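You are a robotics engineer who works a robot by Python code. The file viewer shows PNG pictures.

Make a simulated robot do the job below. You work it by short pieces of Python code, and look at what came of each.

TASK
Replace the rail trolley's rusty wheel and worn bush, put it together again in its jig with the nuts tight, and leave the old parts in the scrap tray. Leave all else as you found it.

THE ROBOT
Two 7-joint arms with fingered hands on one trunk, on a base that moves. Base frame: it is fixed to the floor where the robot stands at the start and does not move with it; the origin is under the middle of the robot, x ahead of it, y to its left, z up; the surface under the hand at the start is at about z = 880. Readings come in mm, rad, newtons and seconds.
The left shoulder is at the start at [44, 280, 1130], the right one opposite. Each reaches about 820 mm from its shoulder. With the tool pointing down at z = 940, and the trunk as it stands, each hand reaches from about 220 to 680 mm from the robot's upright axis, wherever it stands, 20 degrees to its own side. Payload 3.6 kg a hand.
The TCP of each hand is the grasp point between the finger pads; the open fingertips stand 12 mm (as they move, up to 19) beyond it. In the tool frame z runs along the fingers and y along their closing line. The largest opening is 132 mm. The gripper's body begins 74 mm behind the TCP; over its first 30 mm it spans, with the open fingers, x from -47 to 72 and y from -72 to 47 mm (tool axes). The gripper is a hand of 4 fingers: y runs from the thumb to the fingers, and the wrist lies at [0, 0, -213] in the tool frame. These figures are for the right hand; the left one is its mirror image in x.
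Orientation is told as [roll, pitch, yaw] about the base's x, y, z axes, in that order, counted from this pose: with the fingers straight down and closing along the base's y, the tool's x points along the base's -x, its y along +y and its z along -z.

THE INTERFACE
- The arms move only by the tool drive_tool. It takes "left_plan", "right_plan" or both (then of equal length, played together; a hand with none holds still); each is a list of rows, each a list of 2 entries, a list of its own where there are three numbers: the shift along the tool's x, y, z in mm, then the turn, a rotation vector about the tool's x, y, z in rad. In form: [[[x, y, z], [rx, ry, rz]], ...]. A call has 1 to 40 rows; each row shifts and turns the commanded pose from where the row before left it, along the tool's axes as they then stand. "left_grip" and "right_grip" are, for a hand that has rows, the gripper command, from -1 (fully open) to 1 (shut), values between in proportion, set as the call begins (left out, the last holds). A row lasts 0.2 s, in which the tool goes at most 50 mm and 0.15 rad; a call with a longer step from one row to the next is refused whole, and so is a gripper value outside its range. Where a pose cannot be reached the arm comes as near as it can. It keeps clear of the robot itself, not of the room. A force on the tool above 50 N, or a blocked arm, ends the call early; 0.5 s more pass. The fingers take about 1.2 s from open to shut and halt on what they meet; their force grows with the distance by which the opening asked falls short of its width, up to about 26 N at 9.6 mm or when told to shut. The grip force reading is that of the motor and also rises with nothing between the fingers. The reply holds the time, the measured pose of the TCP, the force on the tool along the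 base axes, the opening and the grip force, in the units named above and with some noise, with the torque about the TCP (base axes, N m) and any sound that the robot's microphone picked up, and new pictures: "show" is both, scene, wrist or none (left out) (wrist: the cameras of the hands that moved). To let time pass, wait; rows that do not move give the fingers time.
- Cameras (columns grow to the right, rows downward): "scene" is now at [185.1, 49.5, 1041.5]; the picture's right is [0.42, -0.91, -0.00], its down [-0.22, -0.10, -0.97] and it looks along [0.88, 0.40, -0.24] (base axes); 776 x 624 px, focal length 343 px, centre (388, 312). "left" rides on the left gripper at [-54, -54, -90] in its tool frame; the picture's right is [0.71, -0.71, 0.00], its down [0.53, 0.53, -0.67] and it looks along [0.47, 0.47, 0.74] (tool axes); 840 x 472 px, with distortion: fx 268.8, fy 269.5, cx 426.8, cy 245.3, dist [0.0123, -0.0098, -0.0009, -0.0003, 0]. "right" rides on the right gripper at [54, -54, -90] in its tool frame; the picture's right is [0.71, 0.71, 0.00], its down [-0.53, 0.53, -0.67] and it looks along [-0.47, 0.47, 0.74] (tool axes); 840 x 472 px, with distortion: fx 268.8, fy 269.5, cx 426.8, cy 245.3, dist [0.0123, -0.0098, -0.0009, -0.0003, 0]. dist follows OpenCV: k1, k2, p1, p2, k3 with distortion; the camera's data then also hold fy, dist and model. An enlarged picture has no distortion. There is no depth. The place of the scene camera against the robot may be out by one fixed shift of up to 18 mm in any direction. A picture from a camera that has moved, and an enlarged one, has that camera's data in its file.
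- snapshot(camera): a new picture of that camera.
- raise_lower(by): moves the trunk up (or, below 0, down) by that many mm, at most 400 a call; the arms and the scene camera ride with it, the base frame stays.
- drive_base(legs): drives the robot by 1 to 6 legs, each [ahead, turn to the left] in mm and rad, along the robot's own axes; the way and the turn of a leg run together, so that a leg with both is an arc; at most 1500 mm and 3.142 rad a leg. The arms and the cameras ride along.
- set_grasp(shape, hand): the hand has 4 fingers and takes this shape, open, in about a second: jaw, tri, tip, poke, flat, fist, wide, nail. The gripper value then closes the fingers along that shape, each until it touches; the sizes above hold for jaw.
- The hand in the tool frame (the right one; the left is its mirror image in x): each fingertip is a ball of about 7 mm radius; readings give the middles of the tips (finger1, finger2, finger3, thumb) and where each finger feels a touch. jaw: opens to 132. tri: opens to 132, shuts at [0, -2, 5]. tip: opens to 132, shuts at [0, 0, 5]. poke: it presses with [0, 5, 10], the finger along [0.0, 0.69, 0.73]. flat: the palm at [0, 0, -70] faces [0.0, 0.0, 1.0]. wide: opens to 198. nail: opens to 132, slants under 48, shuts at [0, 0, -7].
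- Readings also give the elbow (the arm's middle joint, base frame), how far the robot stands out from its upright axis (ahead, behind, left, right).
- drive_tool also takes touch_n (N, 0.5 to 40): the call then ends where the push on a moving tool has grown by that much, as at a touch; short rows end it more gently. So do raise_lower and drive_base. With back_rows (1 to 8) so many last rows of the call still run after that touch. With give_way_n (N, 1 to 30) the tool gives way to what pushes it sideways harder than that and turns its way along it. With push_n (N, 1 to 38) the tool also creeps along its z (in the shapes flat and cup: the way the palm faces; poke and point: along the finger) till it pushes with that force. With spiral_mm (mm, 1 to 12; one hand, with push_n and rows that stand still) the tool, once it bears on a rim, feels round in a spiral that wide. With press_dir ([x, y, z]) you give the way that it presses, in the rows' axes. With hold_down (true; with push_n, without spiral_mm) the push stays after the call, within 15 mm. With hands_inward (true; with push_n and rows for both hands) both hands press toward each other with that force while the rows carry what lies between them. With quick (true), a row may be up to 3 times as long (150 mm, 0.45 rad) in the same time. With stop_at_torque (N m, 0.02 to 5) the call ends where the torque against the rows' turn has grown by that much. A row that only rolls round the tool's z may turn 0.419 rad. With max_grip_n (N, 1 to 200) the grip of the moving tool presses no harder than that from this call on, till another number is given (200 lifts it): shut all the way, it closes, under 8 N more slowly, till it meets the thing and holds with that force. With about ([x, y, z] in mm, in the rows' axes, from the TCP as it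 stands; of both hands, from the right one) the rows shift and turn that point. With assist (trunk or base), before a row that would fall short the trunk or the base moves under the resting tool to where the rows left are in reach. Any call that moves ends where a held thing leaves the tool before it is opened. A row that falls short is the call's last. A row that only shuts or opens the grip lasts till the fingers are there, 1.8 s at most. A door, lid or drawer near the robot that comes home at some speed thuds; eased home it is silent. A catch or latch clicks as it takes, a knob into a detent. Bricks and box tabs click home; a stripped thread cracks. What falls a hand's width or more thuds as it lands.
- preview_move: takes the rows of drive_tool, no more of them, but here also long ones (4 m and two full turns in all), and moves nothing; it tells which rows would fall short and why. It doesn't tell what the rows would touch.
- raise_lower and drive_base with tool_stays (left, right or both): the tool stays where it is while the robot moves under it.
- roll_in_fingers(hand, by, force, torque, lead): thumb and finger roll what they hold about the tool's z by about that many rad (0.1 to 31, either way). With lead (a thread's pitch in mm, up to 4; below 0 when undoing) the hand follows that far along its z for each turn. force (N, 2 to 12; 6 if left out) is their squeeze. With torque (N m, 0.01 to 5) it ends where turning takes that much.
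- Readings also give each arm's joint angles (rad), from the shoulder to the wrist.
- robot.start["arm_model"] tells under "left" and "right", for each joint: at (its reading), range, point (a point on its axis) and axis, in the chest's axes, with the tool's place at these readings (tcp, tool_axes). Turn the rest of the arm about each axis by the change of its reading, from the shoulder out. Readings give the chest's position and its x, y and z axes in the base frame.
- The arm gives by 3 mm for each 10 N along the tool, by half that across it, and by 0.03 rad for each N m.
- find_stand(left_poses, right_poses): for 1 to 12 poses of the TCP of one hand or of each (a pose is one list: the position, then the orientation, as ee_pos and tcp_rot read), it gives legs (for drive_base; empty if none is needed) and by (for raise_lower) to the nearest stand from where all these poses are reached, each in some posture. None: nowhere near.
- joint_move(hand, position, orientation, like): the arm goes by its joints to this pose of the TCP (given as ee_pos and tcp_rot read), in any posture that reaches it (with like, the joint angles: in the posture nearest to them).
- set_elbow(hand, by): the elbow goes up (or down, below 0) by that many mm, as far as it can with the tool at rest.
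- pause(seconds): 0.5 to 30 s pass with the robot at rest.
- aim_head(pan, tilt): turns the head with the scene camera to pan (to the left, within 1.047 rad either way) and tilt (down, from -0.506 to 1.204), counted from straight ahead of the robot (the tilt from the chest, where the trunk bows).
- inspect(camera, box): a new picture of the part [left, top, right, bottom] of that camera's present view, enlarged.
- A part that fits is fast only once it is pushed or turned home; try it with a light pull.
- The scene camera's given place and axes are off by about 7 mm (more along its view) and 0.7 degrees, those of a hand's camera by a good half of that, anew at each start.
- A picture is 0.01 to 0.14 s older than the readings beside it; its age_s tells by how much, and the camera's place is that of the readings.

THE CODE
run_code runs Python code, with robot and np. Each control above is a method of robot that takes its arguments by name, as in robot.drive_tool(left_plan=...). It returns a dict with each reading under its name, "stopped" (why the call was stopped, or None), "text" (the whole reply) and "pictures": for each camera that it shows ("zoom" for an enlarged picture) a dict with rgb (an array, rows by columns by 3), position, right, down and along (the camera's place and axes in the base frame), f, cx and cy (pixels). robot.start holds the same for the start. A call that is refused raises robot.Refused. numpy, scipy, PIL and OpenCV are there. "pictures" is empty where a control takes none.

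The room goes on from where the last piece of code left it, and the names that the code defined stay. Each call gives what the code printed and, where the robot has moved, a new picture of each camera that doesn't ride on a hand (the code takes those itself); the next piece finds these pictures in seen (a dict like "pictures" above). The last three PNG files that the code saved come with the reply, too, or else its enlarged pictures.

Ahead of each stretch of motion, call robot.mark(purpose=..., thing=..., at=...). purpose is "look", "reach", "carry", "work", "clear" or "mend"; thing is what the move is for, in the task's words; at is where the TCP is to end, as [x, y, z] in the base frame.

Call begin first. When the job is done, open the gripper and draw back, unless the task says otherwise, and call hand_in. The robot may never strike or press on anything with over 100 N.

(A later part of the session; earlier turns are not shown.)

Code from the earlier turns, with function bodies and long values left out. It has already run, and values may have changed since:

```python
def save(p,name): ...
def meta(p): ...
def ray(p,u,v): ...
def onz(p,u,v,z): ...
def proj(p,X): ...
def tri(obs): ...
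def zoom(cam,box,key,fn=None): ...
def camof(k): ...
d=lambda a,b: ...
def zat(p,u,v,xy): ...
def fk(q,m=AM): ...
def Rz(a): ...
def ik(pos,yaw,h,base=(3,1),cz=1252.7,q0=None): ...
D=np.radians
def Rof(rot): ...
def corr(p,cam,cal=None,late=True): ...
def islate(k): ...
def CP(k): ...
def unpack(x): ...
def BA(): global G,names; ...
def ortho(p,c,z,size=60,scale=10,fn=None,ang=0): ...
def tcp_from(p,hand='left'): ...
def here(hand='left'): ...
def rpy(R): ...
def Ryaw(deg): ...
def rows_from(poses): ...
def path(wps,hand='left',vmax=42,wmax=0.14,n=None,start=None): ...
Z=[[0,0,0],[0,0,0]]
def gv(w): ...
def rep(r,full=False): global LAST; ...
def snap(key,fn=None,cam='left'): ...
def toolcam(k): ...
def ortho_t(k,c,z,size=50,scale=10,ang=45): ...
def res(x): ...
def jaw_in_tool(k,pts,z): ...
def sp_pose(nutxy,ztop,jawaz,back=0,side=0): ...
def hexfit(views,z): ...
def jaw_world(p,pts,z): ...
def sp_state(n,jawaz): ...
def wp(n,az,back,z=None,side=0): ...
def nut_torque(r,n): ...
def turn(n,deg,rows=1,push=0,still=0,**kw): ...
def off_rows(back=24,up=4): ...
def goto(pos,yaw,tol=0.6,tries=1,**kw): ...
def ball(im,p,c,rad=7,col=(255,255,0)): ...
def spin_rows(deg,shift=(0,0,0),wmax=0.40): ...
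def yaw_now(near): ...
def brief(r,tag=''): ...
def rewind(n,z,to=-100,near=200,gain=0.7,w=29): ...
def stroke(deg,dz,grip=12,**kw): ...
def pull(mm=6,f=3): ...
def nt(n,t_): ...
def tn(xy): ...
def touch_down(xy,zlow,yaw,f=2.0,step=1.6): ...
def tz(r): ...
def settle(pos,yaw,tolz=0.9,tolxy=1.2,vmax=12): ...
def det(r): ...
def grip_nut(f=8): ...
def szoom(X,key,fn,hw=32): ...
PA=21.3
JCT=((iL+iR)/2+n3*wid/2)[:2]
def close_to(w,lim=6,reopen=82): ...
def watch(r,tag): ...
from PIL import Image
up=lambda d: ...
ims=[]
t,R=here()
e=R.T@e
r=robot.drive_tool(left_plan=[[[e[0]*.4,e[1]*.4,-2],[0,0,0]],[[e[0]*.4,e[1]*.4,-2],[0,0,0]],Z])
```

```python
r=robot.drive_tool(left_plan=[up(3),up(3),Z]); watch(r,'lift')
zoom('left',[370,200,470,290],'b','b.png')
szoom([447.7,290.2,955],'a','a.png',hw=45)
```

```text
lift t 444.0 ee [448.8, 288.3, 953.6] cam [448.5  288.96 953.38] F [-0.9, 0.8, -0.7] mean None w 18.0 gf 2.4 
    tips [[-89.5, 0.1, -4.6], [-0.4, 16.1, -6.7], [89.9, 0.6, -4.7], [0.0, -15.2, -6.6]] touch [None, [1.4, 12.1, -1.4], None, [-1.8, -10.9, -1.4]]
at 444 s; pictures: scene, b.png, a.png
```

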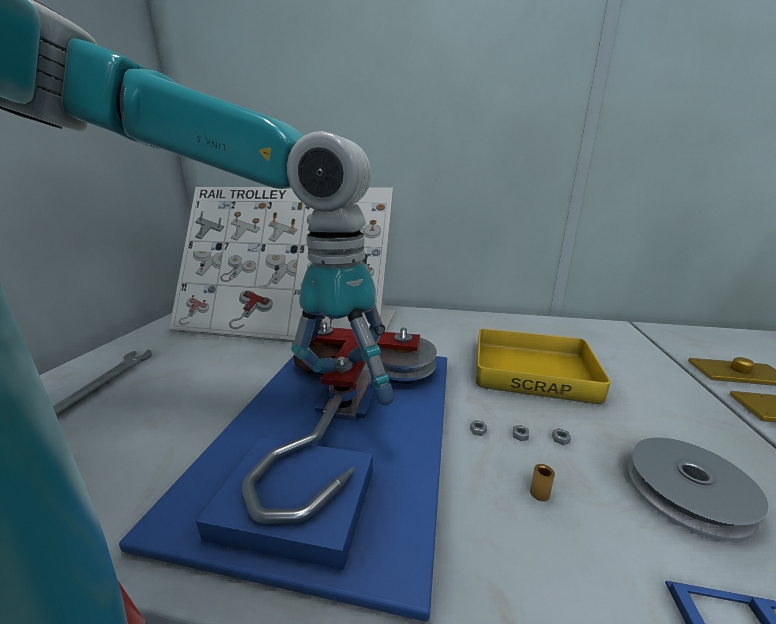

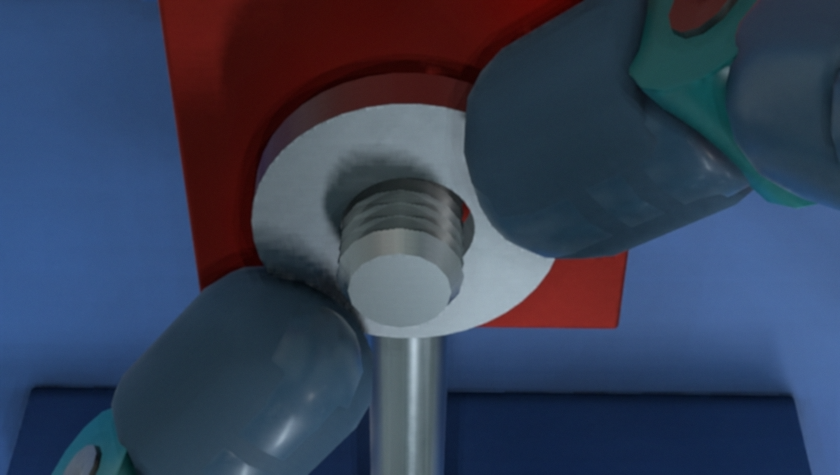

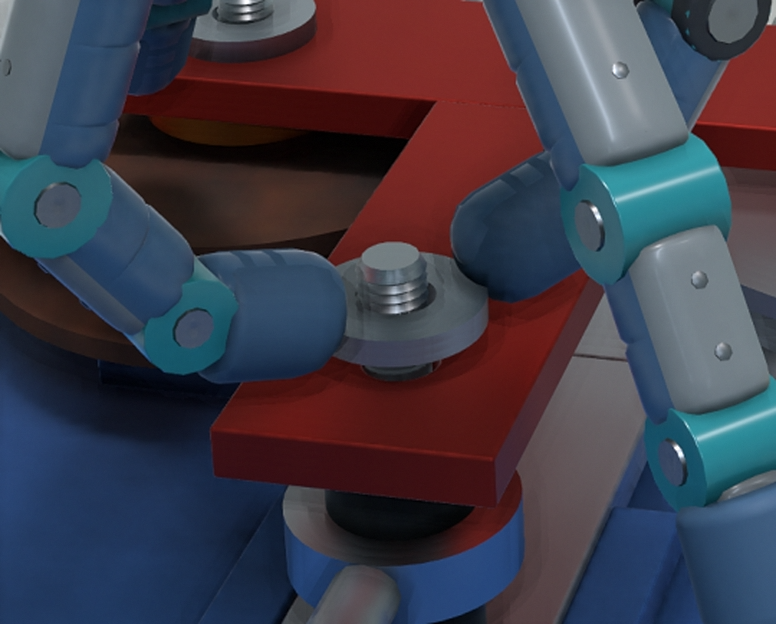

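```python
print('JCT',tn(JCT), 'spanner',tn([303,635]))
for n_,t_ in [(470,310),(520,310),(570,310),(620,310),(670,310)]:
    for yw in (67,22,112):
        o=ik(np.r_[nt(n_,t_),880],D(yw),-0.379,(6.5,13.4),cz=1257)
        print(n_,t_,nt(n_,t_).round(0),yw,o)
p=corr(robot.snapshot(camera='scene')['pictures']['scene'],'scene')
for uv in [(120,545),(430,612),(447,358),(297,358)]:
    X=onz(p,uv[0],uv[1],890); print(uv,X.round(0),np.round(tn(X[:2])))
```

```text
JCT [623.34 103.  ] spanner [516.32 477.97]
470 310 [322. 462.] 67 (array([ 0.24,  1.99, -1.4 ,  2.23, -2.05,  0.43,  0.64]), np.float64(0.004240832130498659), array([ 245.23,  541.43, 1360.37]), np.float64(318.2487909402256))
470 310 [322. 462.] 22 (array([ 0.22,  1.99, -1.39,  2.23, -2.05,  0.43, -0.15]), np.float64(0.0040403202770789345), array([ 245.46,  541.3 , 1360.46]), np.float64(318.2972891965312))
470 310 [322. 462.] 112 (array([ 0.25,  1.99, -1.42,  2.23, -2.05,  0.43,  1.42]), np.float64(0.004478533721100117), array([ 245.01,  541.57, 1360.27]), np.float64(318.19180826242246))
520 310 [369. 480.] 67 (array([ 0.12,  1.95, -1.18,  2.06, -1.69,  0.47,  0.31]), np.float64(0.00382210234105004), array([ 251.95,  541.97, 1350.56]), np.float64(359.14864901672206))
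520 310 [369. 480.] 22 (array([ 0.12,  1.95, -1.18,  2.06, -1.69,  0.47, -0.48]), np.float64(0.003659436777731326), array([ 251.95,  541.97, 1350.55]), np.float64(359.1517498899832))
520 310 [369. 480.] 112 (array([ 0.12,  1.95, -1.18,  2.06, -1.69,  0.47,  1.09]), np.float64(0.0040248924690508905), array([ 251.94,  541.97, 1350.57]), np.float64(359.1326066298258))
570 310 [415. 499.] 67 (array([-0.18,  1.87, -0.76,  1.87, -1.47,  0.6 ,  0.06]), np.float64(0.0035599741394218756), array([ 254.  ,  547.19, 1328.54]), np.float64(404.6070783942006))
570 310 [415. 499.] 22 (array([-0.19,  1.87, -0.75,  1.87, -1.47,  0.6 , -0.72]), np.float64(0.003490550111089994), array([ 253.88,  547.27, 1328.43]), np.float64(404.6827159115832))
570 310 [415. 499.] 112 (array([-0.18,  1.87, -0.76,  1.87, -1.47,  0.6 ,  0.85]), np.float64(0.0036636782431453936), array([ 254.1 ,  547.13, 1328.64]), np.float64(404.5295500373965))
620 310 [461. 517.] 67 (array([-0.32,  1.67, -0.39,  1.65, -1.49,  0.87, -0.08]), np.float64(0.001599693702898406), array([ 241.34,  560.53, 1275.88]), np.float64(450.68266667152136))
620 310 [461. 517.] 22 (array([-0.32,  1.67, -0.38,  1.65, -1.49,  0.88, -0.86]), np.float64(0.0014824412471689827), array([ 240.91,  560.73, 1275.29]), np.float64(450.73372115670907))
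620 310 [461. 517.] 112 (array([-0.31,  1.68, -0.39,  1.65, -1.49,  0.87,  0.71]), np.float64(0.0017456260113085018), array([ 241.79,  560.31, 1276.49]), np.float64(450.61485164894793))
670 310 [508. 536.] 67 (array([ 0.16,  1.66, -0.85,  1.43, -1.35,  0.9 , -0.24]), np.float64(0.0007452921219664703), array([ 277.1 ,  545.06, 1267.37]), np.float64(490.86466981805427))
670 310 [508. 536.] 22 (array([ 0.15,  1.65, -0.84,  1.43, -1.35,  0.9 , -1.02]), np.float64(0.0006096684594303195), array([ 276.59,  545.33, 1266.66]), np.float64(490.94191462072166))
670 310 [508. 536.] 112 (array([ 0.16,  1.66, -0.86,  1.43, -1.34,  0.89,  0.55]), np.float64(0.0009282870183745357), array([ 277.62,  544.77, 1268.1 ]), np.float64(490.77238118791405))
(120, 545) [217. 334. 890.] [325. 230.]
(430, 612) [309. 103. 890.] [325. -19.]
(447, 358) [642. 232. 890.] [683. -21.]
(297, 358) [512. 440. 890.] [638. 219.]
at 444 s; pictures: none, as the robot has not moved
```

```python
WSP={'C':nt(530,312),'R':nt(575,312),'L':nt(620,312)}
robot.mark(purpose='carry',thing='steel washer',at=[*WSP['C'],881])
t,R=here()
r=robot.drive_tool(left_plan=[up(4),up(5),up(7),up(8)]); watch(r,'off')
if not r['stopped']:
    t,R=here()
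    r=robot.drive_tool(left_plan=path([([*nt(525,170),985],67),([*nt(529,280),955],67),([*WSP['C'],905],67),([*WSP['C'],887],67)],vmax=32)); watch(r,'over')
zoom('left',[330,160,510,310],'b','b.png')
```

```text
off t 445.2 ee [447.0, 290.0, 977.4] cam [447.22 288.95 977.33] F [0.9, 0.7, -0.6] mean None w 18.0 gf 2.2 
    tips [[-89.5, 0.1, -4.6], [0.0, 15.5, -6.8], [89.9, 0.6, -4.7], [0.3, -16.2, -5.1]] touch [None, [0.8, 10.5, -0.8], None, [0.1, -12.5, -0.6]]
over t 447.8 ee [378.0, 485.9, 888.5] cam [377.92 486.83 888.48] F [-0.5, 0.1, 0.1] mean None w 16.3 gf 2.4 
    tips [[-89.5, 0.1, -4.6], [-0.4, 15.4, -5.3], [89.9, 0.6, -4.7], [-0.3, -15.2, -7.5]] touch [None, [-0.1, 11.6, 0.0], None, [0.1, -10.7, -1.2]]
at 448 s; pictures: scene, b.png
```

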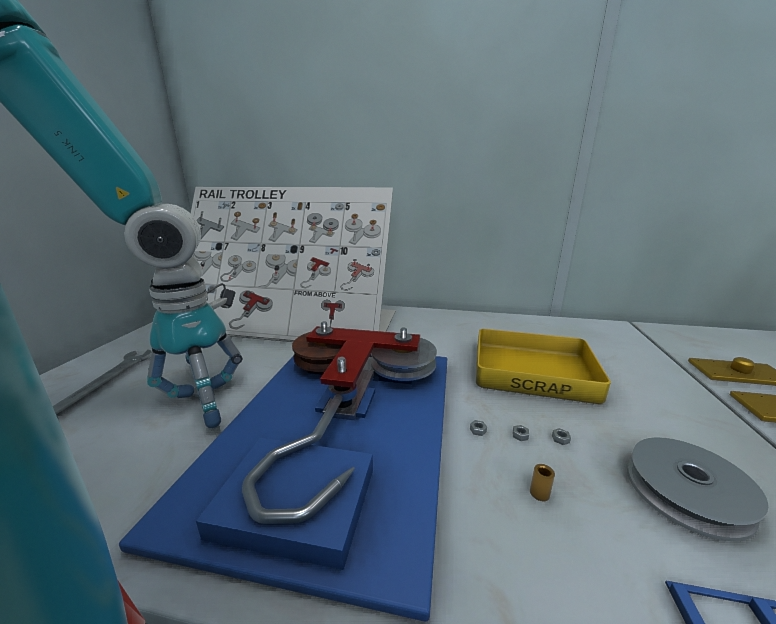

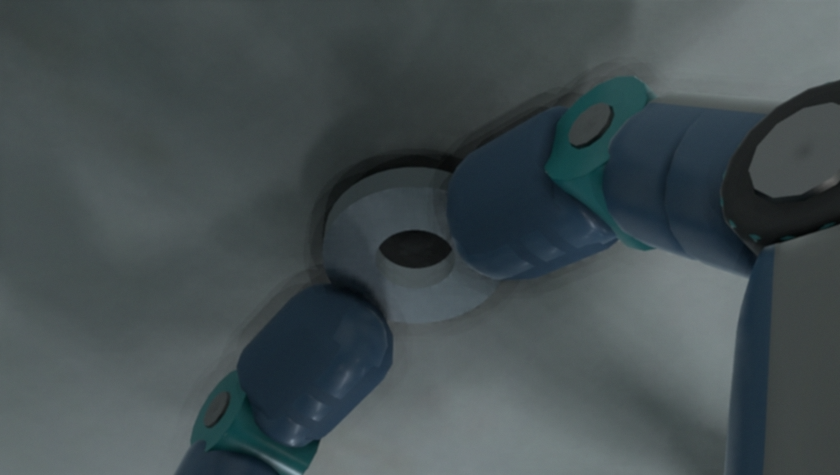

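```python
STUD={'L':np.array([519.1,381.8]),'R':np.array([561.6,269.7]),'C':np.array([447.7,290.2])}
def lower_to(xy,z,yaw,f=4,step=2.5):
    n=max(2,int(np.ceil(abs(here()[0][2]-z)/step)))
    r=robot.drive_tool(left_plan=path([([xy[0],xy[1],z],yaw)],n=n),touch_n=f); watch(r,'low'); return r
r=lower_to(WSP['C'],880.5,67)
WAT={'C':here()[0][:2]}
robot.mark(purpose='clear',thing='steel washer',at=[*WSP['C'],900])
r=robot.drive_tool(left_plan=[Z],left_grip=gv(32),max_grip_n=10); watch(r,'open')
zoom('left',[330,160,510,310],'wC','b.png')
robot.mark(purpose='reach',thing='steel washer',at=[*STUD['R'],972])
r=robot.drive_tool(left_plan=path([([*WSP['C'],900],67),([*nt(535,300),960],67),([*nt(580,170),990],67),([*nt(620,52),985],67),([*STUD['R'],972],67)],vmax=40)+[Z]); watch(r,'over R')
zoom('left',[330,160,510,310],'c','c.png')
```

```text
low t 449.2 ee [377.5, 486.1, 882.2] cam [376.85 485.43 881.42] F [1.0, -0.2, 1.9] mean None w 17.3 gf 1.8 stopped in row 4 (left hand): the force on the tool changed by as much as was asked; the commanded pose now lies on the row's line, as far along as the tool got
    tips [[-89.5, 0.1, -4.6], [0.0, 14.0, -7.4], [89.9, 0.6, -4.7], [0.3, -16.7, -5.8]] touch [None, [0.5, 11.0, -0.9], None, [-0.6, -11.6, -0.8]]
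open t 450.6 ee [378.4, 485.7, 881.3] cam [377.1  485.51 882.33] F [-0.7, -0.5, 1.1] mean [0.04, -0.03, 0.64] w 31.8 gf 0.1 
    tips [[-95.6, -0.6, -9.8], [0.3, 23.3, -6.6], [95.9, 0.3, -9.7], [0.4, -23.2, -7.6]] touch None
over R t 453.5 ee [560.5, 268.5, 970.6] cam [561.13 267.87 969.24] F [0.4, 0.2, 0.5] mean None w 31.9 gf 0.1 
    tips [[-95.6, -0.6, -9.8], [0.3, 23.3, -6.6], [95.3, 0.6, -10.3], [0.4, -23.2, -7.6]] touch None
at 453 s; pictures: scene, b.png, c.png
```

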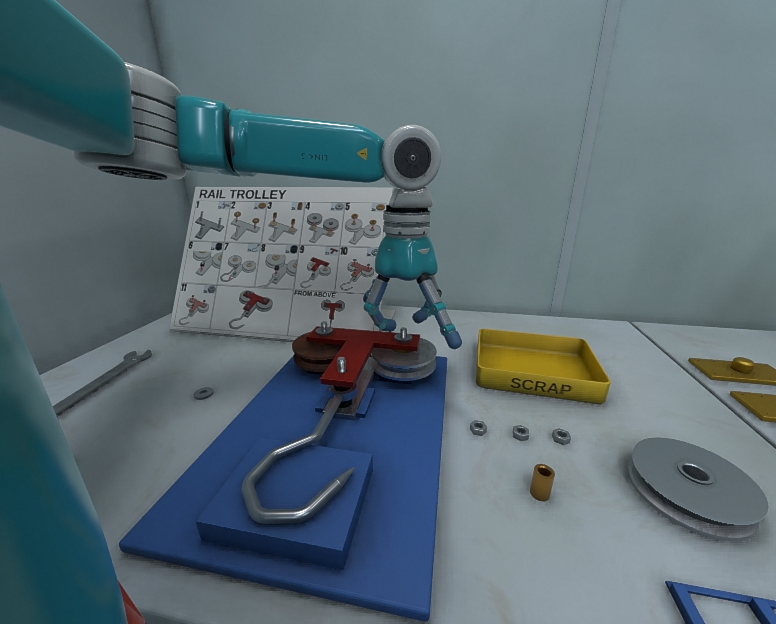

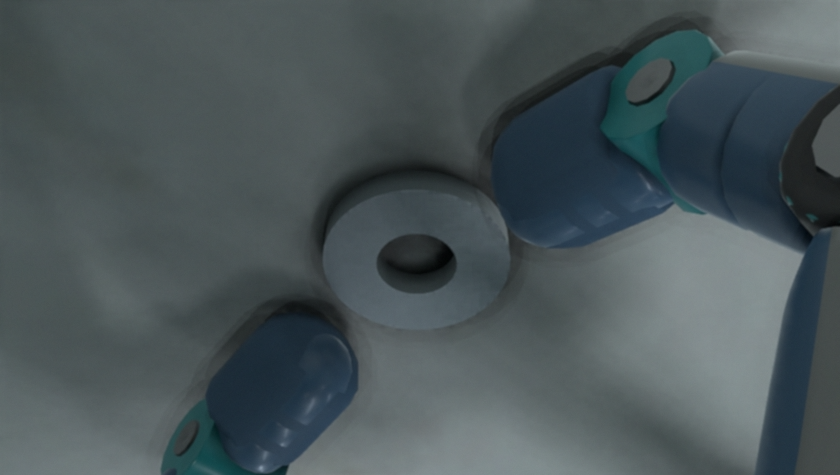

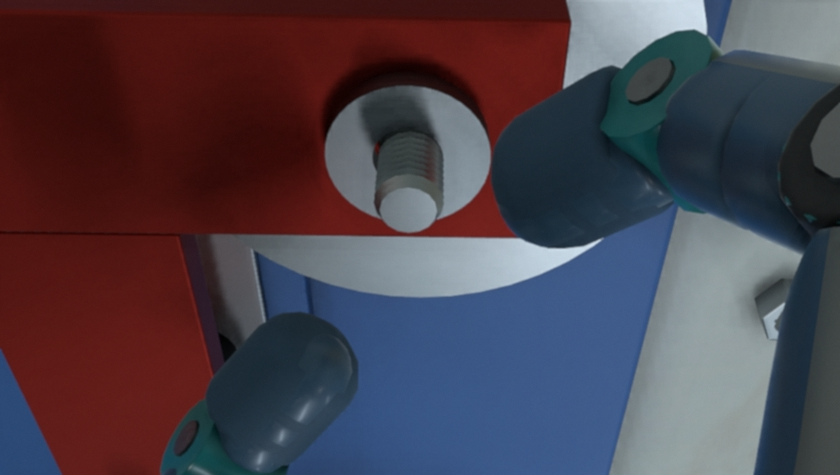

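```python
def nail_down(xy,zs,yaw,f=2):
    """tips onto the surface at height zs round xy"""
    r=robot.drive_tool(left_plan=path([([xy[0],xy[1],zs+2.5],yaw)],vmax=14)+[Z])
    t,R=here(); e=np.array([xy[0],xy[1],zs-1.2])-t; print('  err',e.round(1))
    r=robot.drive_tool(left_plan=[[(R.T@e).tolist(),[0,0,0]],Z,Z],push_n=f); watch(r,'press'); return r
def nail_shut(f=2):
    r=robot.drive_tool(left_plan=[Z]*2,left_grip=1,max_grip_n=f); watch(r,'shut'); return r
robot.mark(purpose='reach',thing='steel washer',at=[*STUD['R'],945])
r=nail_down(STUD['R'],946.8,67)
robot.mark(purpose='work',thing='steel washer',at=[*STUD['R'],975])
r=nail_shut()
zoom('left',[370,200,470,290],'b','b.png')
r=robot.drive_tool(left_plan=[up(2),up(3),up(4),Z]); watch(r,'lift')
zoom('left',[370,200,470,290],'c','c.png')
```

```text
err [-0.4 -0.6 -4.7]
press t 455.4 ee [561.9, 269.9, 945.0] cam [560.46 269.96 945.18] F [-0.5, 1.2, 3.9] mean [-0.05, 0.32, 2.53] w 32.8 gf 0.0 
    tips [[-95.6, -0.6, -9.8], [0.3, 23.3, -6.6], [95.3, 0.6, -10.3], [0.4, -23.2, -7.6]] touch None
shut t 456.3 ee [562.4, 269.6, 946.4] cam [562.51 269.04 946.06] F [0.3, 0.2, 6.2] mean [0.03, 0.08, 2.48] w 17.7 gf 1.5 
    tips [[-95.6, -0.6, -9.8], [0.5, 15.5, -5.6], [95.3, 0.6, -10.3], [-0.6, -15.5, -5.1]] touch None
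lift t 457.7 ee [561.1, 270.2, 953.5] cam [561.9  270.42 952.87] F [-0.6, 0.5, 1.1] mean None w 5.4 gf 2.2 stopped in row 4 (left hand): the held thing left the tool; the commanded pose is now the measured one
    tips [[-94.0, 0.1, -7.9], [-0.2, 8.3, -5.1], [93.0, -0.3, -7.0], [0.5, -11.9, -5.9]] touch [None, [-0.1, 2.6, -6.5], None, [-0.4, -5.8, -6.8]]
at 458 s; pictures: scene, b.png, c.png
```

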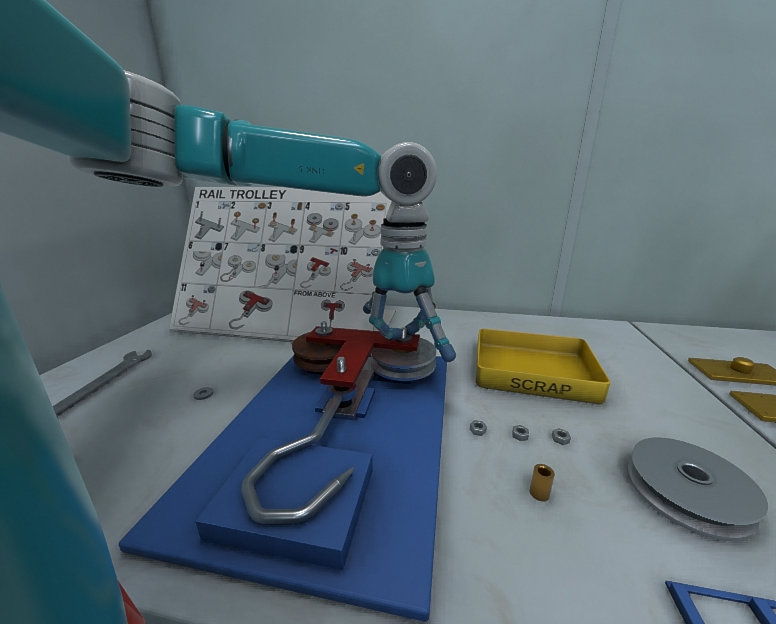

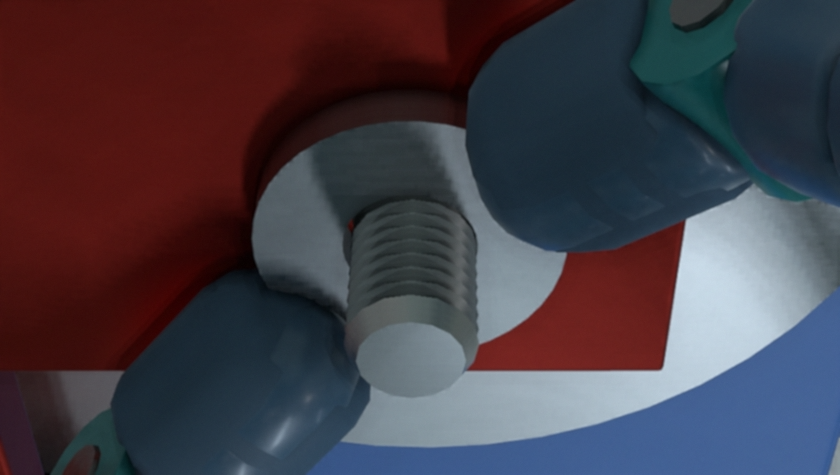

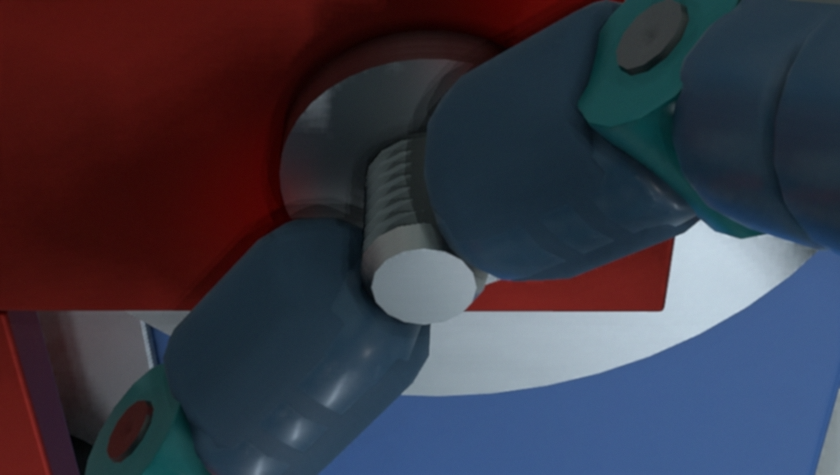

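```python
robot.mark(purpose='mend',thing='steel washer',at=[*STUD['R'],945])
r=robot.drive_tool(left_plan=[Z],left_grip=gv(31),max_grip_n=10)
t,R=here(); e=np.array([*STUD['R'],945.3])-t; e=R.T@e
r=robot.drive_tool(left_plan=[[(e*0.6).tolist(),[0,0,0]],[(e*0.4).tolist(),[0,0,0]],Z,Z],push_n=3); watch(r,'press')
r=robot.drive_tool(left_plan=[Z]*2,left_grip=1,max_grip_n=3,push_n=3); watch(r,'shut')
zoom('left',[370,200,470,290],'b','b.png')
r=robot.drive_tool(left_plan=[up(8),up(8),up(8)]); watch(r,'lift')
zoom('left',[370,200,470,290],'c','c.png')
```

```text
press t 460.4 ee [560.9, 270.7, 946.1] cam [562.11 269.43 945.16] F [-0.6, -0.1, 2.6] mean [-0.27, 0.42, 4.37] w 30.8 gf 0.1 
    tips [[-95.3, 0.3, -8.7], [0.7, 22.0, -7.1], [95.8, 0.5, -8.8], [0.4, -21.7, -6.6]] touch [None, [0.4, 18.5, -1.4], None, [-0.1, -19.0, 0.0]]
shut t 461.3 ee [561.4, 270.8, 946.6] cam [562.1  269.63 945.49] F [-0.3, 0.6, 7.9] mean [0.04, -0.51, 2.96] w 17.4 gf 3.3 
    tips [[-95.3, 0.3, -8.7], [-0.6, 15.6, -6.4], [95.8, 0.5, -8.8], [0.2, -15.2, -6.3]] touch None
lift t 462.5 ee [560.3, 269.4, 968.2] cam [561.51 269.02 967.74] F [1.0, 0.7, -0.3] mean None w 16.0 gf 2.2 
    tips [[-86.0, 0.2, -2.5], [0.8, 14.7, -7.1], [87.4, -0.2, -3.1], [0.2, -15.2, -6.3]] touch [None, [-0.3, 10.9, -1.2], None, [-1.4, -11.1, -0.1]]
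at 462 s; pictures: scene, b.png, c.png
```

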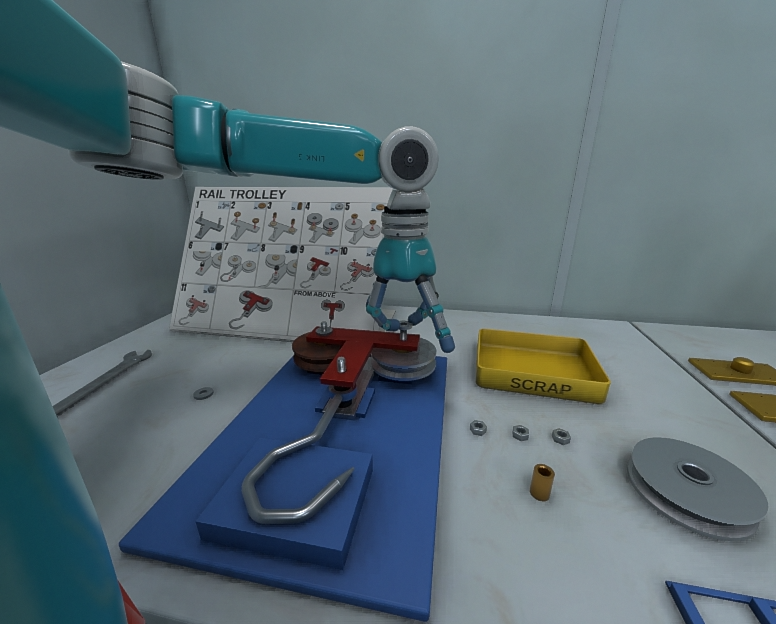

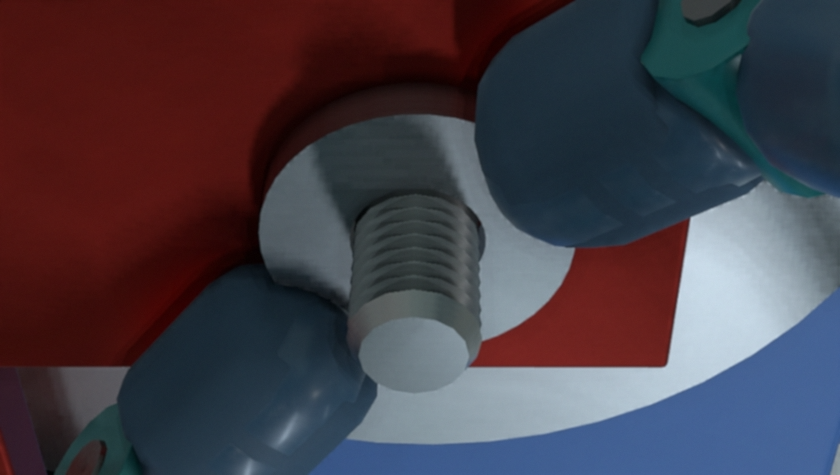

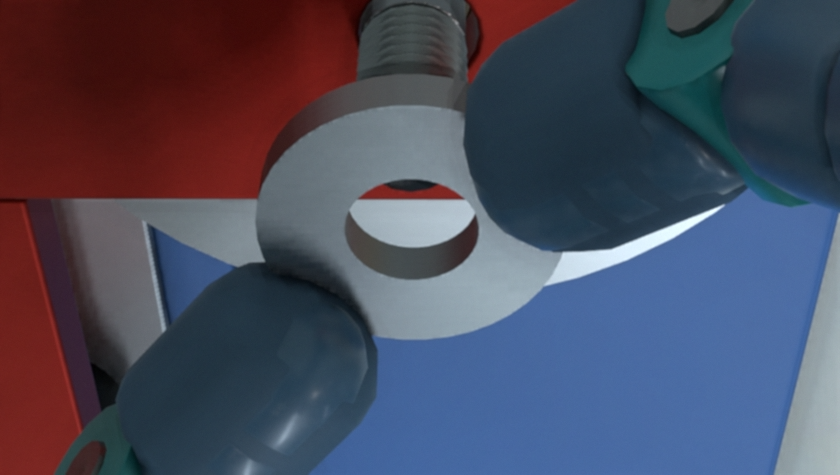

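```python
def set_washer(key,yaw,xy,zs=880.0):
    r=lower_to(xy,zs+0.5,yaw); WAT[key]=here()[0][:2]
    r=robot.drive_tool(left_plan=[Z],left_grip=gv(31),max_grip_n=10); zoom('left',[330,160,510,310],'w'+key,'b.png'); return r
robot.mark(purpose='carry',thing='steel washer',at=[*WSP['R'],881])
r=robot.drive_tool(left_plan=path([([*nt(615,70),985],67),([*nt(590,190),985],67),([*nt(577,290),950],67),([*WSP['R'],905],67),([*WSP['R'],886],67)],vmax=36)); watch(r,'over')
if not r['stopped'] and r['left_grip_width']>13:
    set_washer('R',67,WSP['R'])
    robot.mark(purpose='reach',thing='steel washer',at=[*STUD['L'],960])
    r=robot.drive_tool(left_plan=path([([*WSP['R'],902],67),([*nt(582,300),960],52),([*nt(615,190),988],-12),([*STUD['L'],975],-23)],vmax=40)+[Z]); watch(r,'over L')
    zoom('left',[330,160,510,310],'c','c.png')
```

```text
over t 465.3 ee [420.0, 503.1, 885.5] cam [419.66 502.02 885.14] F [-0.8, 0.1, 0.5] mean None w 16.0 gf 3.4 
    tips [[-85.9, -0.4, -1.5], [0.8, 14.7, -7.1], [87.4, -0.2, -3.1], [0.2, -15.2, -6.3]] touch [None, [0.1, 12.8, -0.5], None, [-0.8, -11.1, -0.4]]
low t 466.1 ee [417.5, 504.4, 884.0] cam [416.81 503.79 882.26] F [0.3, -0.1, 3.1] mean None w 16.0 gf 3.6 
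    tips [[-87.2, 0.0, -1.9], [0.8, 14.7, -7.1], [87.4, -0.2, -3.1], [0.2, -15.2, -6.3]] touch [[-86.7, -0.6, 3.2], [0.6, 12.2, -0.7], [86.8, 0.4, 3.7], [-1.0, -10.3, 0.4]]
over L t 470.9 ee [519.1, 379.7, 975.5] cam [518.58 380.39 975.2 ] F [0.2, -0.3, -1.1] mean None w 30.6 gf 0.0 
    tips [[-97.2, -0.7, -9.8], [0.5, 21.8, -6.8], [91.1, 0.3, -5.3], [0.1, -22.5, -5.9]] touch None
at 471 s; pictures: scene, b.png, c.png
```

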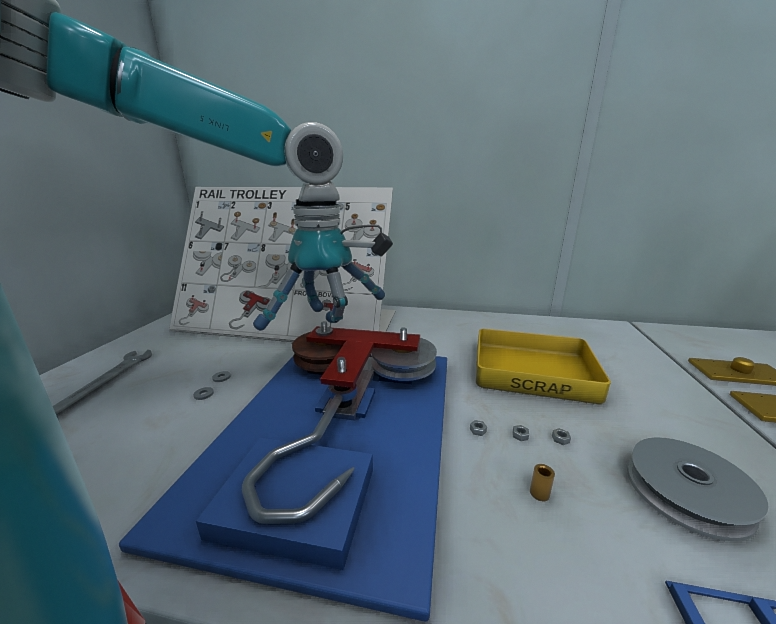

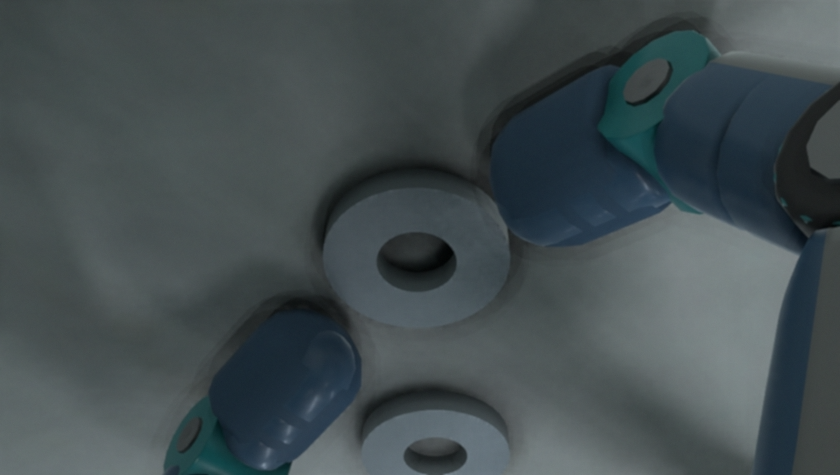

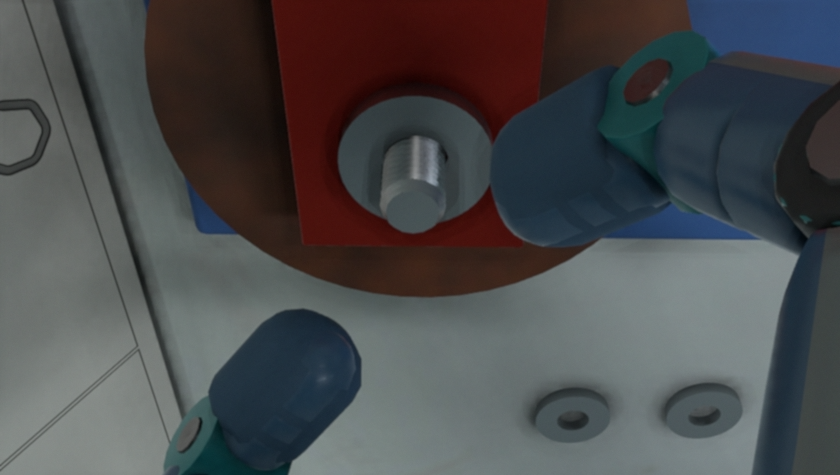

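```python
def pick_washer(xy,zs,yaw,f=3,lift=(8,8,8)):
    r=robot.drive_tool(left_plan=path([([xy[0],xy[1],zs+3],yaw)],vmax=14)+[Z])
    t,R=here(); e=np.array([xy[0],xy[1],zs-1.5])-t; print('  err',e.round(1)); e=R.T@e
    r=robot.drive_tool(left_plan=[[(e*0.6).tolist(),[0,0,0]],[(e*0.4).tolist(),[0,0,0]],Z,Z],push_n=3); watch(r,'press')
    r=robot.drive_tool(left_plan=[Z]*2,left_grip=1,max_grip_n=f,push_n=3); watch(r,'shut')
    zoom('left',[370,200,470,290],'b','b.png')
    r=robot.drive_tool(left_plan=[up(d) for d in lift]); watch(r,'lift')
    zoom('left',[370,200,470,290],'c','c.png'); return r
robot.mark(purpose='reach',thing='steel washer',at=[*STUD['L'],945])
r=pick_washer(STUD['L'],946.8,-23)
```

```text
err [-0.1  0.1 -5. ]
press t 473.0 ee [518.1, 382.0, 945.8] cam [519.33 382.37 944.88] F [0.1, 0.1, 5.4] mean [0.27, -0.12, 4.89] w 31.7 gf 0.0 
    tips [[-97.2, -0.7, -9.8], [0.5, 21.8, -6.8], [91.1, 0.3, -5.3], [0.3, -22.1, -6.9]] touch None
shut t 473.9 ee [518.1, 382.3, 945.8] cam [520.18 382.78 945.68] F [0.1, -0.1, 2.9] mean [-0.25, -0.07, 3.1] w 16.9 gf 2.9 
    tips [[-97.2, -0.7, -9.8], [-0.3, 15.2, -5.7], [96.7, -0.3, -9.3], [0.7, -16.3, -5.6]] touch [None, [0.8, 10.3, 0.3], None, None]
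lift t 475.0 ee [518.0, 382.9, 958.0] cam [518.49 381.67 958.92] F [1.0, 2.6, 3.4] mean None w 6.0 gf 0.8 stopped in row 3 (left hand): the held thing left the tool; the commanded pose is now the measured one
    tips [[-94.7, 0.0, -8.8], [-0.5, 8.8, -6.6], [94.7, -0.5, -8.7], [0.9, -9.7, -6.8]] touch [None, [0.7, 4.7, -4.0], None, [-0.3, -5.1, -4.3]]
at 475 s; pictures: scene, b.png, c.png
```

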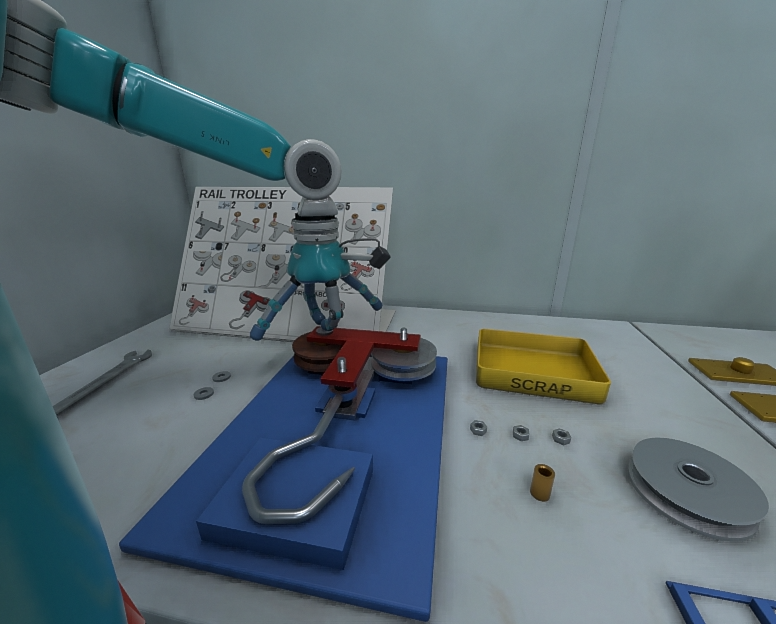

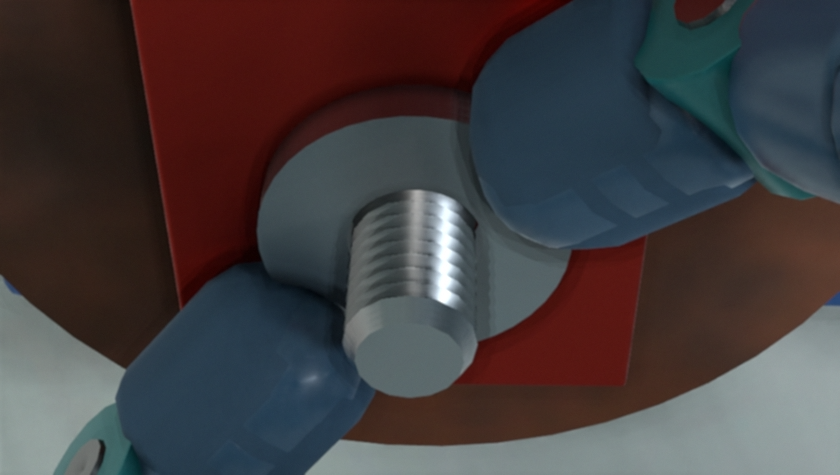

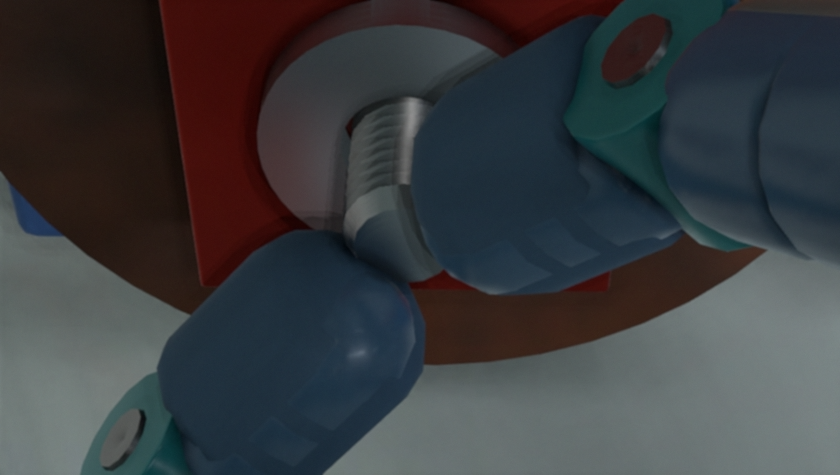

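```python
robot.mark(purpose='mend',thing='steel washer',at=[*STUD['L'],945])
def repick(xy,zs,f=2.5,p=5,w=31,lift=(8,8,8),opn=True):
    if opn: r=robot.drive_tool(left_plan=[Z],left_grip=gv(w),max_grip_n=10)
    t,R=here(); e=np.array([xy[0],xy[1],zs-2.0])-t; e=R.T@e
    r=robot.drive_tool(left_plan=[[(e*0.5).tolist(),[0,0,0]],[(e*0.35).tolist(),[0,0,0]],[(e*0.15).tolist(),[0,0,0]],Z,Z],push_n=p); watch(r,'press')
    r=robot.drive_tool(left_plan=[Z]*2,left_grip=1,max_grip_n=f); watch(r,'shut')
    zoom('left',[370,200,470,290],'b','b.png')
    r=robot.drive_tool(left_plan=[up(d) for d in lift]); watch(r,'lift')
    zoom('left',[370,200,470,290],'c','c.png'); return r
r=repick(STUD['L'],946.8)
```

```text
press t 478.8 ee [519.6, 382.2, 944.3] cam [520.27 382.9  943.67] F [0.7, -0.4, 5.5] mean [-0.02, 0.07, 7.3] w 32.3 gf 0.0 
    tips [[-95.9, -0.2, -8.7], [-0.1, 21.5, -8.1], [95.7, 0.6, -9.9], [0.7, -21.7, -7.9]] touch [None, [0.0, 18.5, -1.9], None, [-0.2, -20.7, -1.9]]
shut t 480.8 ee [520.0, 381.2, 944.9] cam [520.27 382.85 944.03] F [0.0, 0.6, 5.7] mean [-0.15, 0.34, 7.03] w 19.9 gf 2.5 
    tips [[-95.9, -0.2, -8.7], [-0.2, 16.1, -7.2], [95.7, 0.6, -9.9], [-0.5, -16.1, -7.2]] touch [None, [0.3, 12.2, -0.8], None, [1.1, -13.2, -1.4]]
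lift t 482.8 ee [521.2, 382.7, 966.6] cam [520.03 381.94 966.4 ] F [0.2, -0.3, 0.3] mean None w 18.0 gf 3.0 
    tips [[-87.4, -0.1, -3.4], [0.6, 14.6, -7.5], [88.6, 0.1, -3.3], [-0.5, -16.1, -7.2]] touch [None, [0.0, 10.8, -1.2], None, [0.6, -12.3, -0.7]]
at 483 s; pictures: scene, b.png, c.png
```

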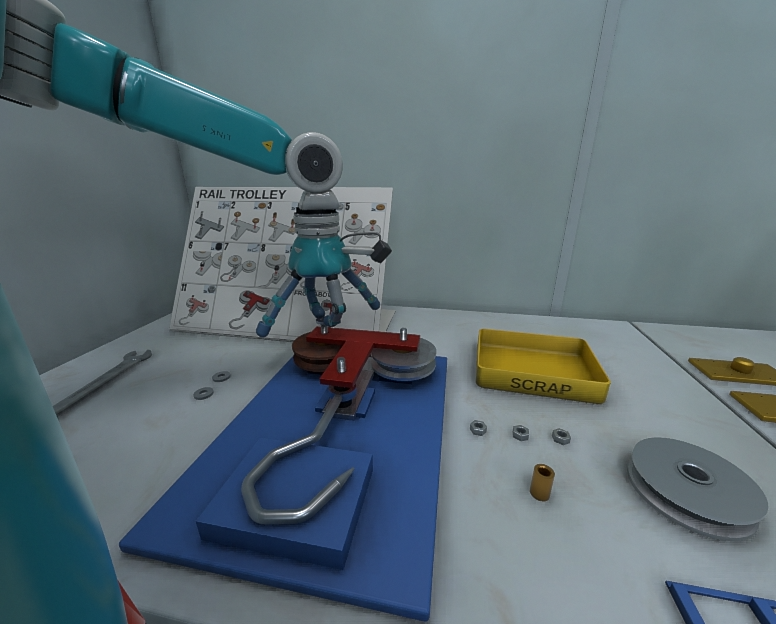

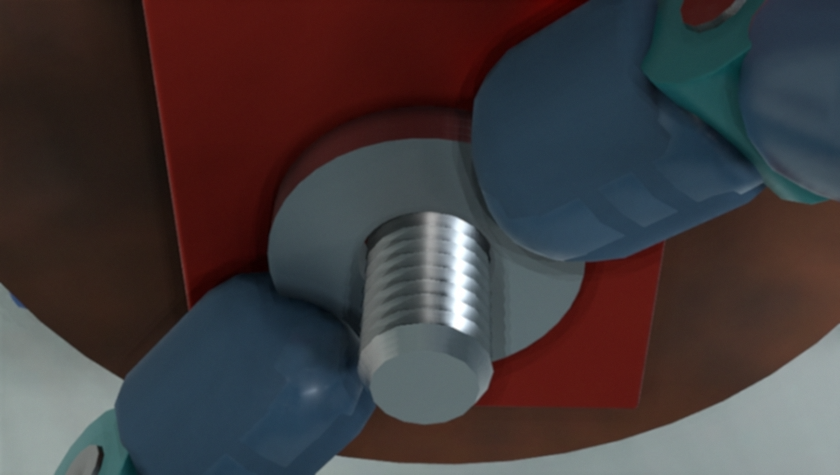

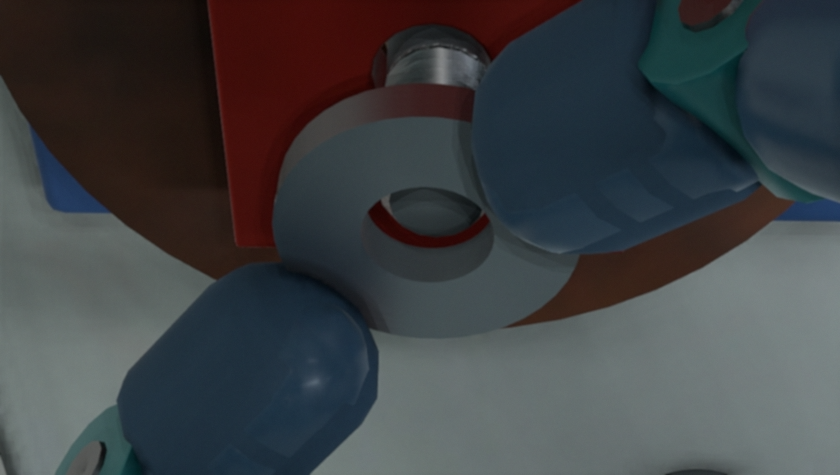

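```python
robot.mark(purpose='carry',thing='steel washer',at=[*WSP['L'],881])
r=robot.drive_tool(left_plan=path([([*nt(623,175),978],-23),([*nt(621,275),965],-23),([*WSP['L'],910],-23),([*WSP['L'],886],-23)],vmax=34)); watch(r,'over')
if not r['stopped'] and r['left_grip_width']>13:
    set_washer('L',-23,WSP['L'])
    nP=np.array([np.cos(D(PA)),np.sin(D(PA))]); tP=np.array([-nP[1],nP[0]])
    PG2=JCT-32*nP
    robot.mark(purpose='reach',thing='top plate',at=[*PG2,975])
    r=robot.drive_tool(left_plan=path([([*WSP['L'],902],-23),([*nt(617,300),965],-15),([*nt(598,170),992],15),([*PG2,980],PA)],vmax=40)+[Z],left_grip=gv(46)); watch(r,'over plate')
    snap('pl','c.png')
    szoom([*PG2,960],'a','a.png',hw=90)
```

```text
over t 485.1 ee [460.6, 520.2, 890.6] cam [461.12 520.51 890.81] F [0.0, -1.4, 0.1] mean None w 7.3 gf 0.0 stopped in row 9 (left hand): the held thing left the tool; the commanded pose is now the measured one
    tips [[-95.0, -0.1, -7.5], [0.0, 10.5, -5.9], [96.3, 0.4, -9.6], [0.1, -10.2, -7.0]] touch None
at 485 s; pictures: scene
```

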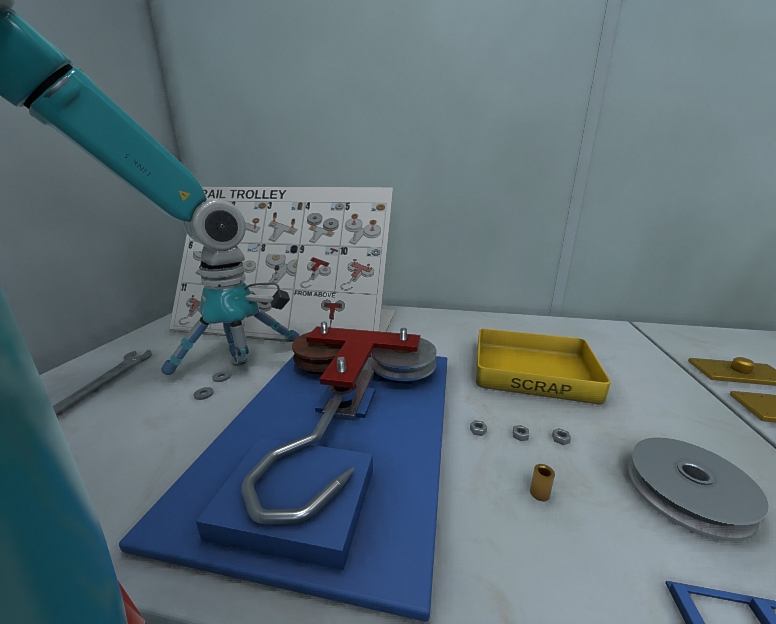

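```python
snap('w','w.png')
szoom([*WSP['L'],885],'a','a.png',hw=60)
print(r['text'][-600:])
```

```text
0]]
right_joint angles: [1.709, 1.197, -1.119, 1.991, 2.012, -1.752, -0.34]
right_elbow: [64.2, -525.8, 1386.8]
left joints allow a turn about the tool's z of: [1.222, -4.712]
trunk travel left (down, up): [-534.0, 141.0]
robot x, y, heading: [6.5, 13.4, -0.379]
stands out: [453.0, 260.0, 693.0, 543.0]
chest position: [8.5, 12.8, 1256.2]
chest axes: [[0.9298, -0.368, -0.0061], [0.3681, 0.9298, 0.0001], [0.0057, -0.0024, 1.0]]
head pan, tilt: [0.948, 0.379]
stops so far: 3, the hardest at 71 N
stopped in row 9 (left hand): the held thing left the tool; the commanded pose is now the measured one
at 485 s; pictures: w.png, a.png
```

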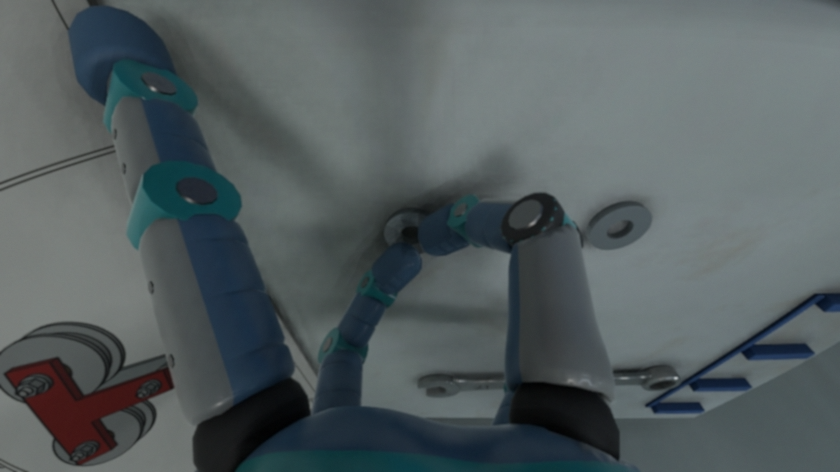

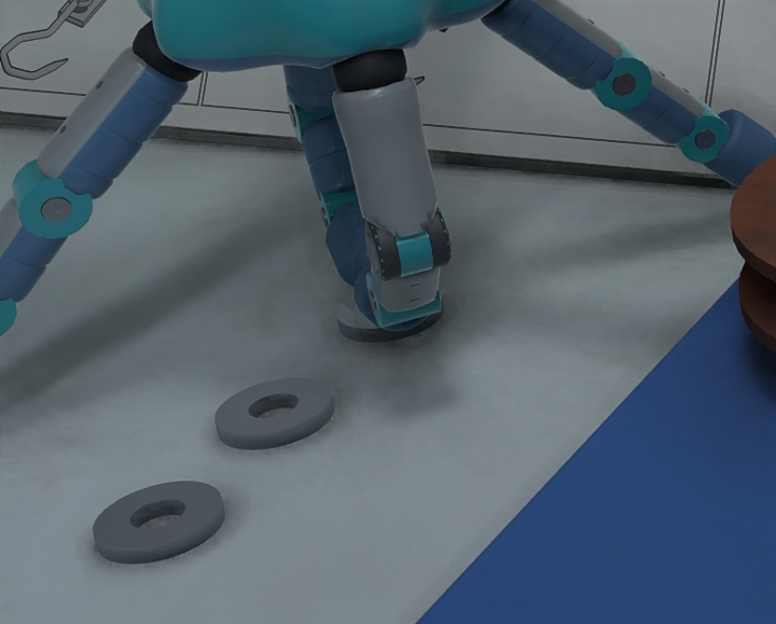

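```python
nP=np.array([np.cos(D(PA)),np.sin(D(PA))]); tP=np.array([-nP[1],nP[0]])
PG2=JCT-32*nP
robot.mark(purpose='reach',thing='top plate',at=[*PG2,975])
r=robot.drive_tool(left_plan=path([([*WSP['L'],915],-23),([*nt(617,300),970],-15),([*nt(598,170),994],15),([*PG2,980],PA)],vmax=40)+[Z],left_grip=gv(46),max_grip_n=10); watch(r,'over plate')
snap('pl','c.png')
szoom([*PG2,960],'a','a.png',hw=90)
szoom([*WSP['R'],882],'ws','b.png',hw=40)
```

```text
over plate t 487.8 ee [510.9, 313.8, 982.2] cam [510.92 315.11 980.97] F [-0.5, -0.7, -1.1] mean None w 47.1 gf 0.0 
    tips [[-95.0, -0.1, -7.5], [0.0, 29.2, -6.6], [96.3, 0.4, -9.6], [0.2, -29.0, -6.4]] touch None
at 488 s; pictures: scene, c.png, a.png, b.png
```

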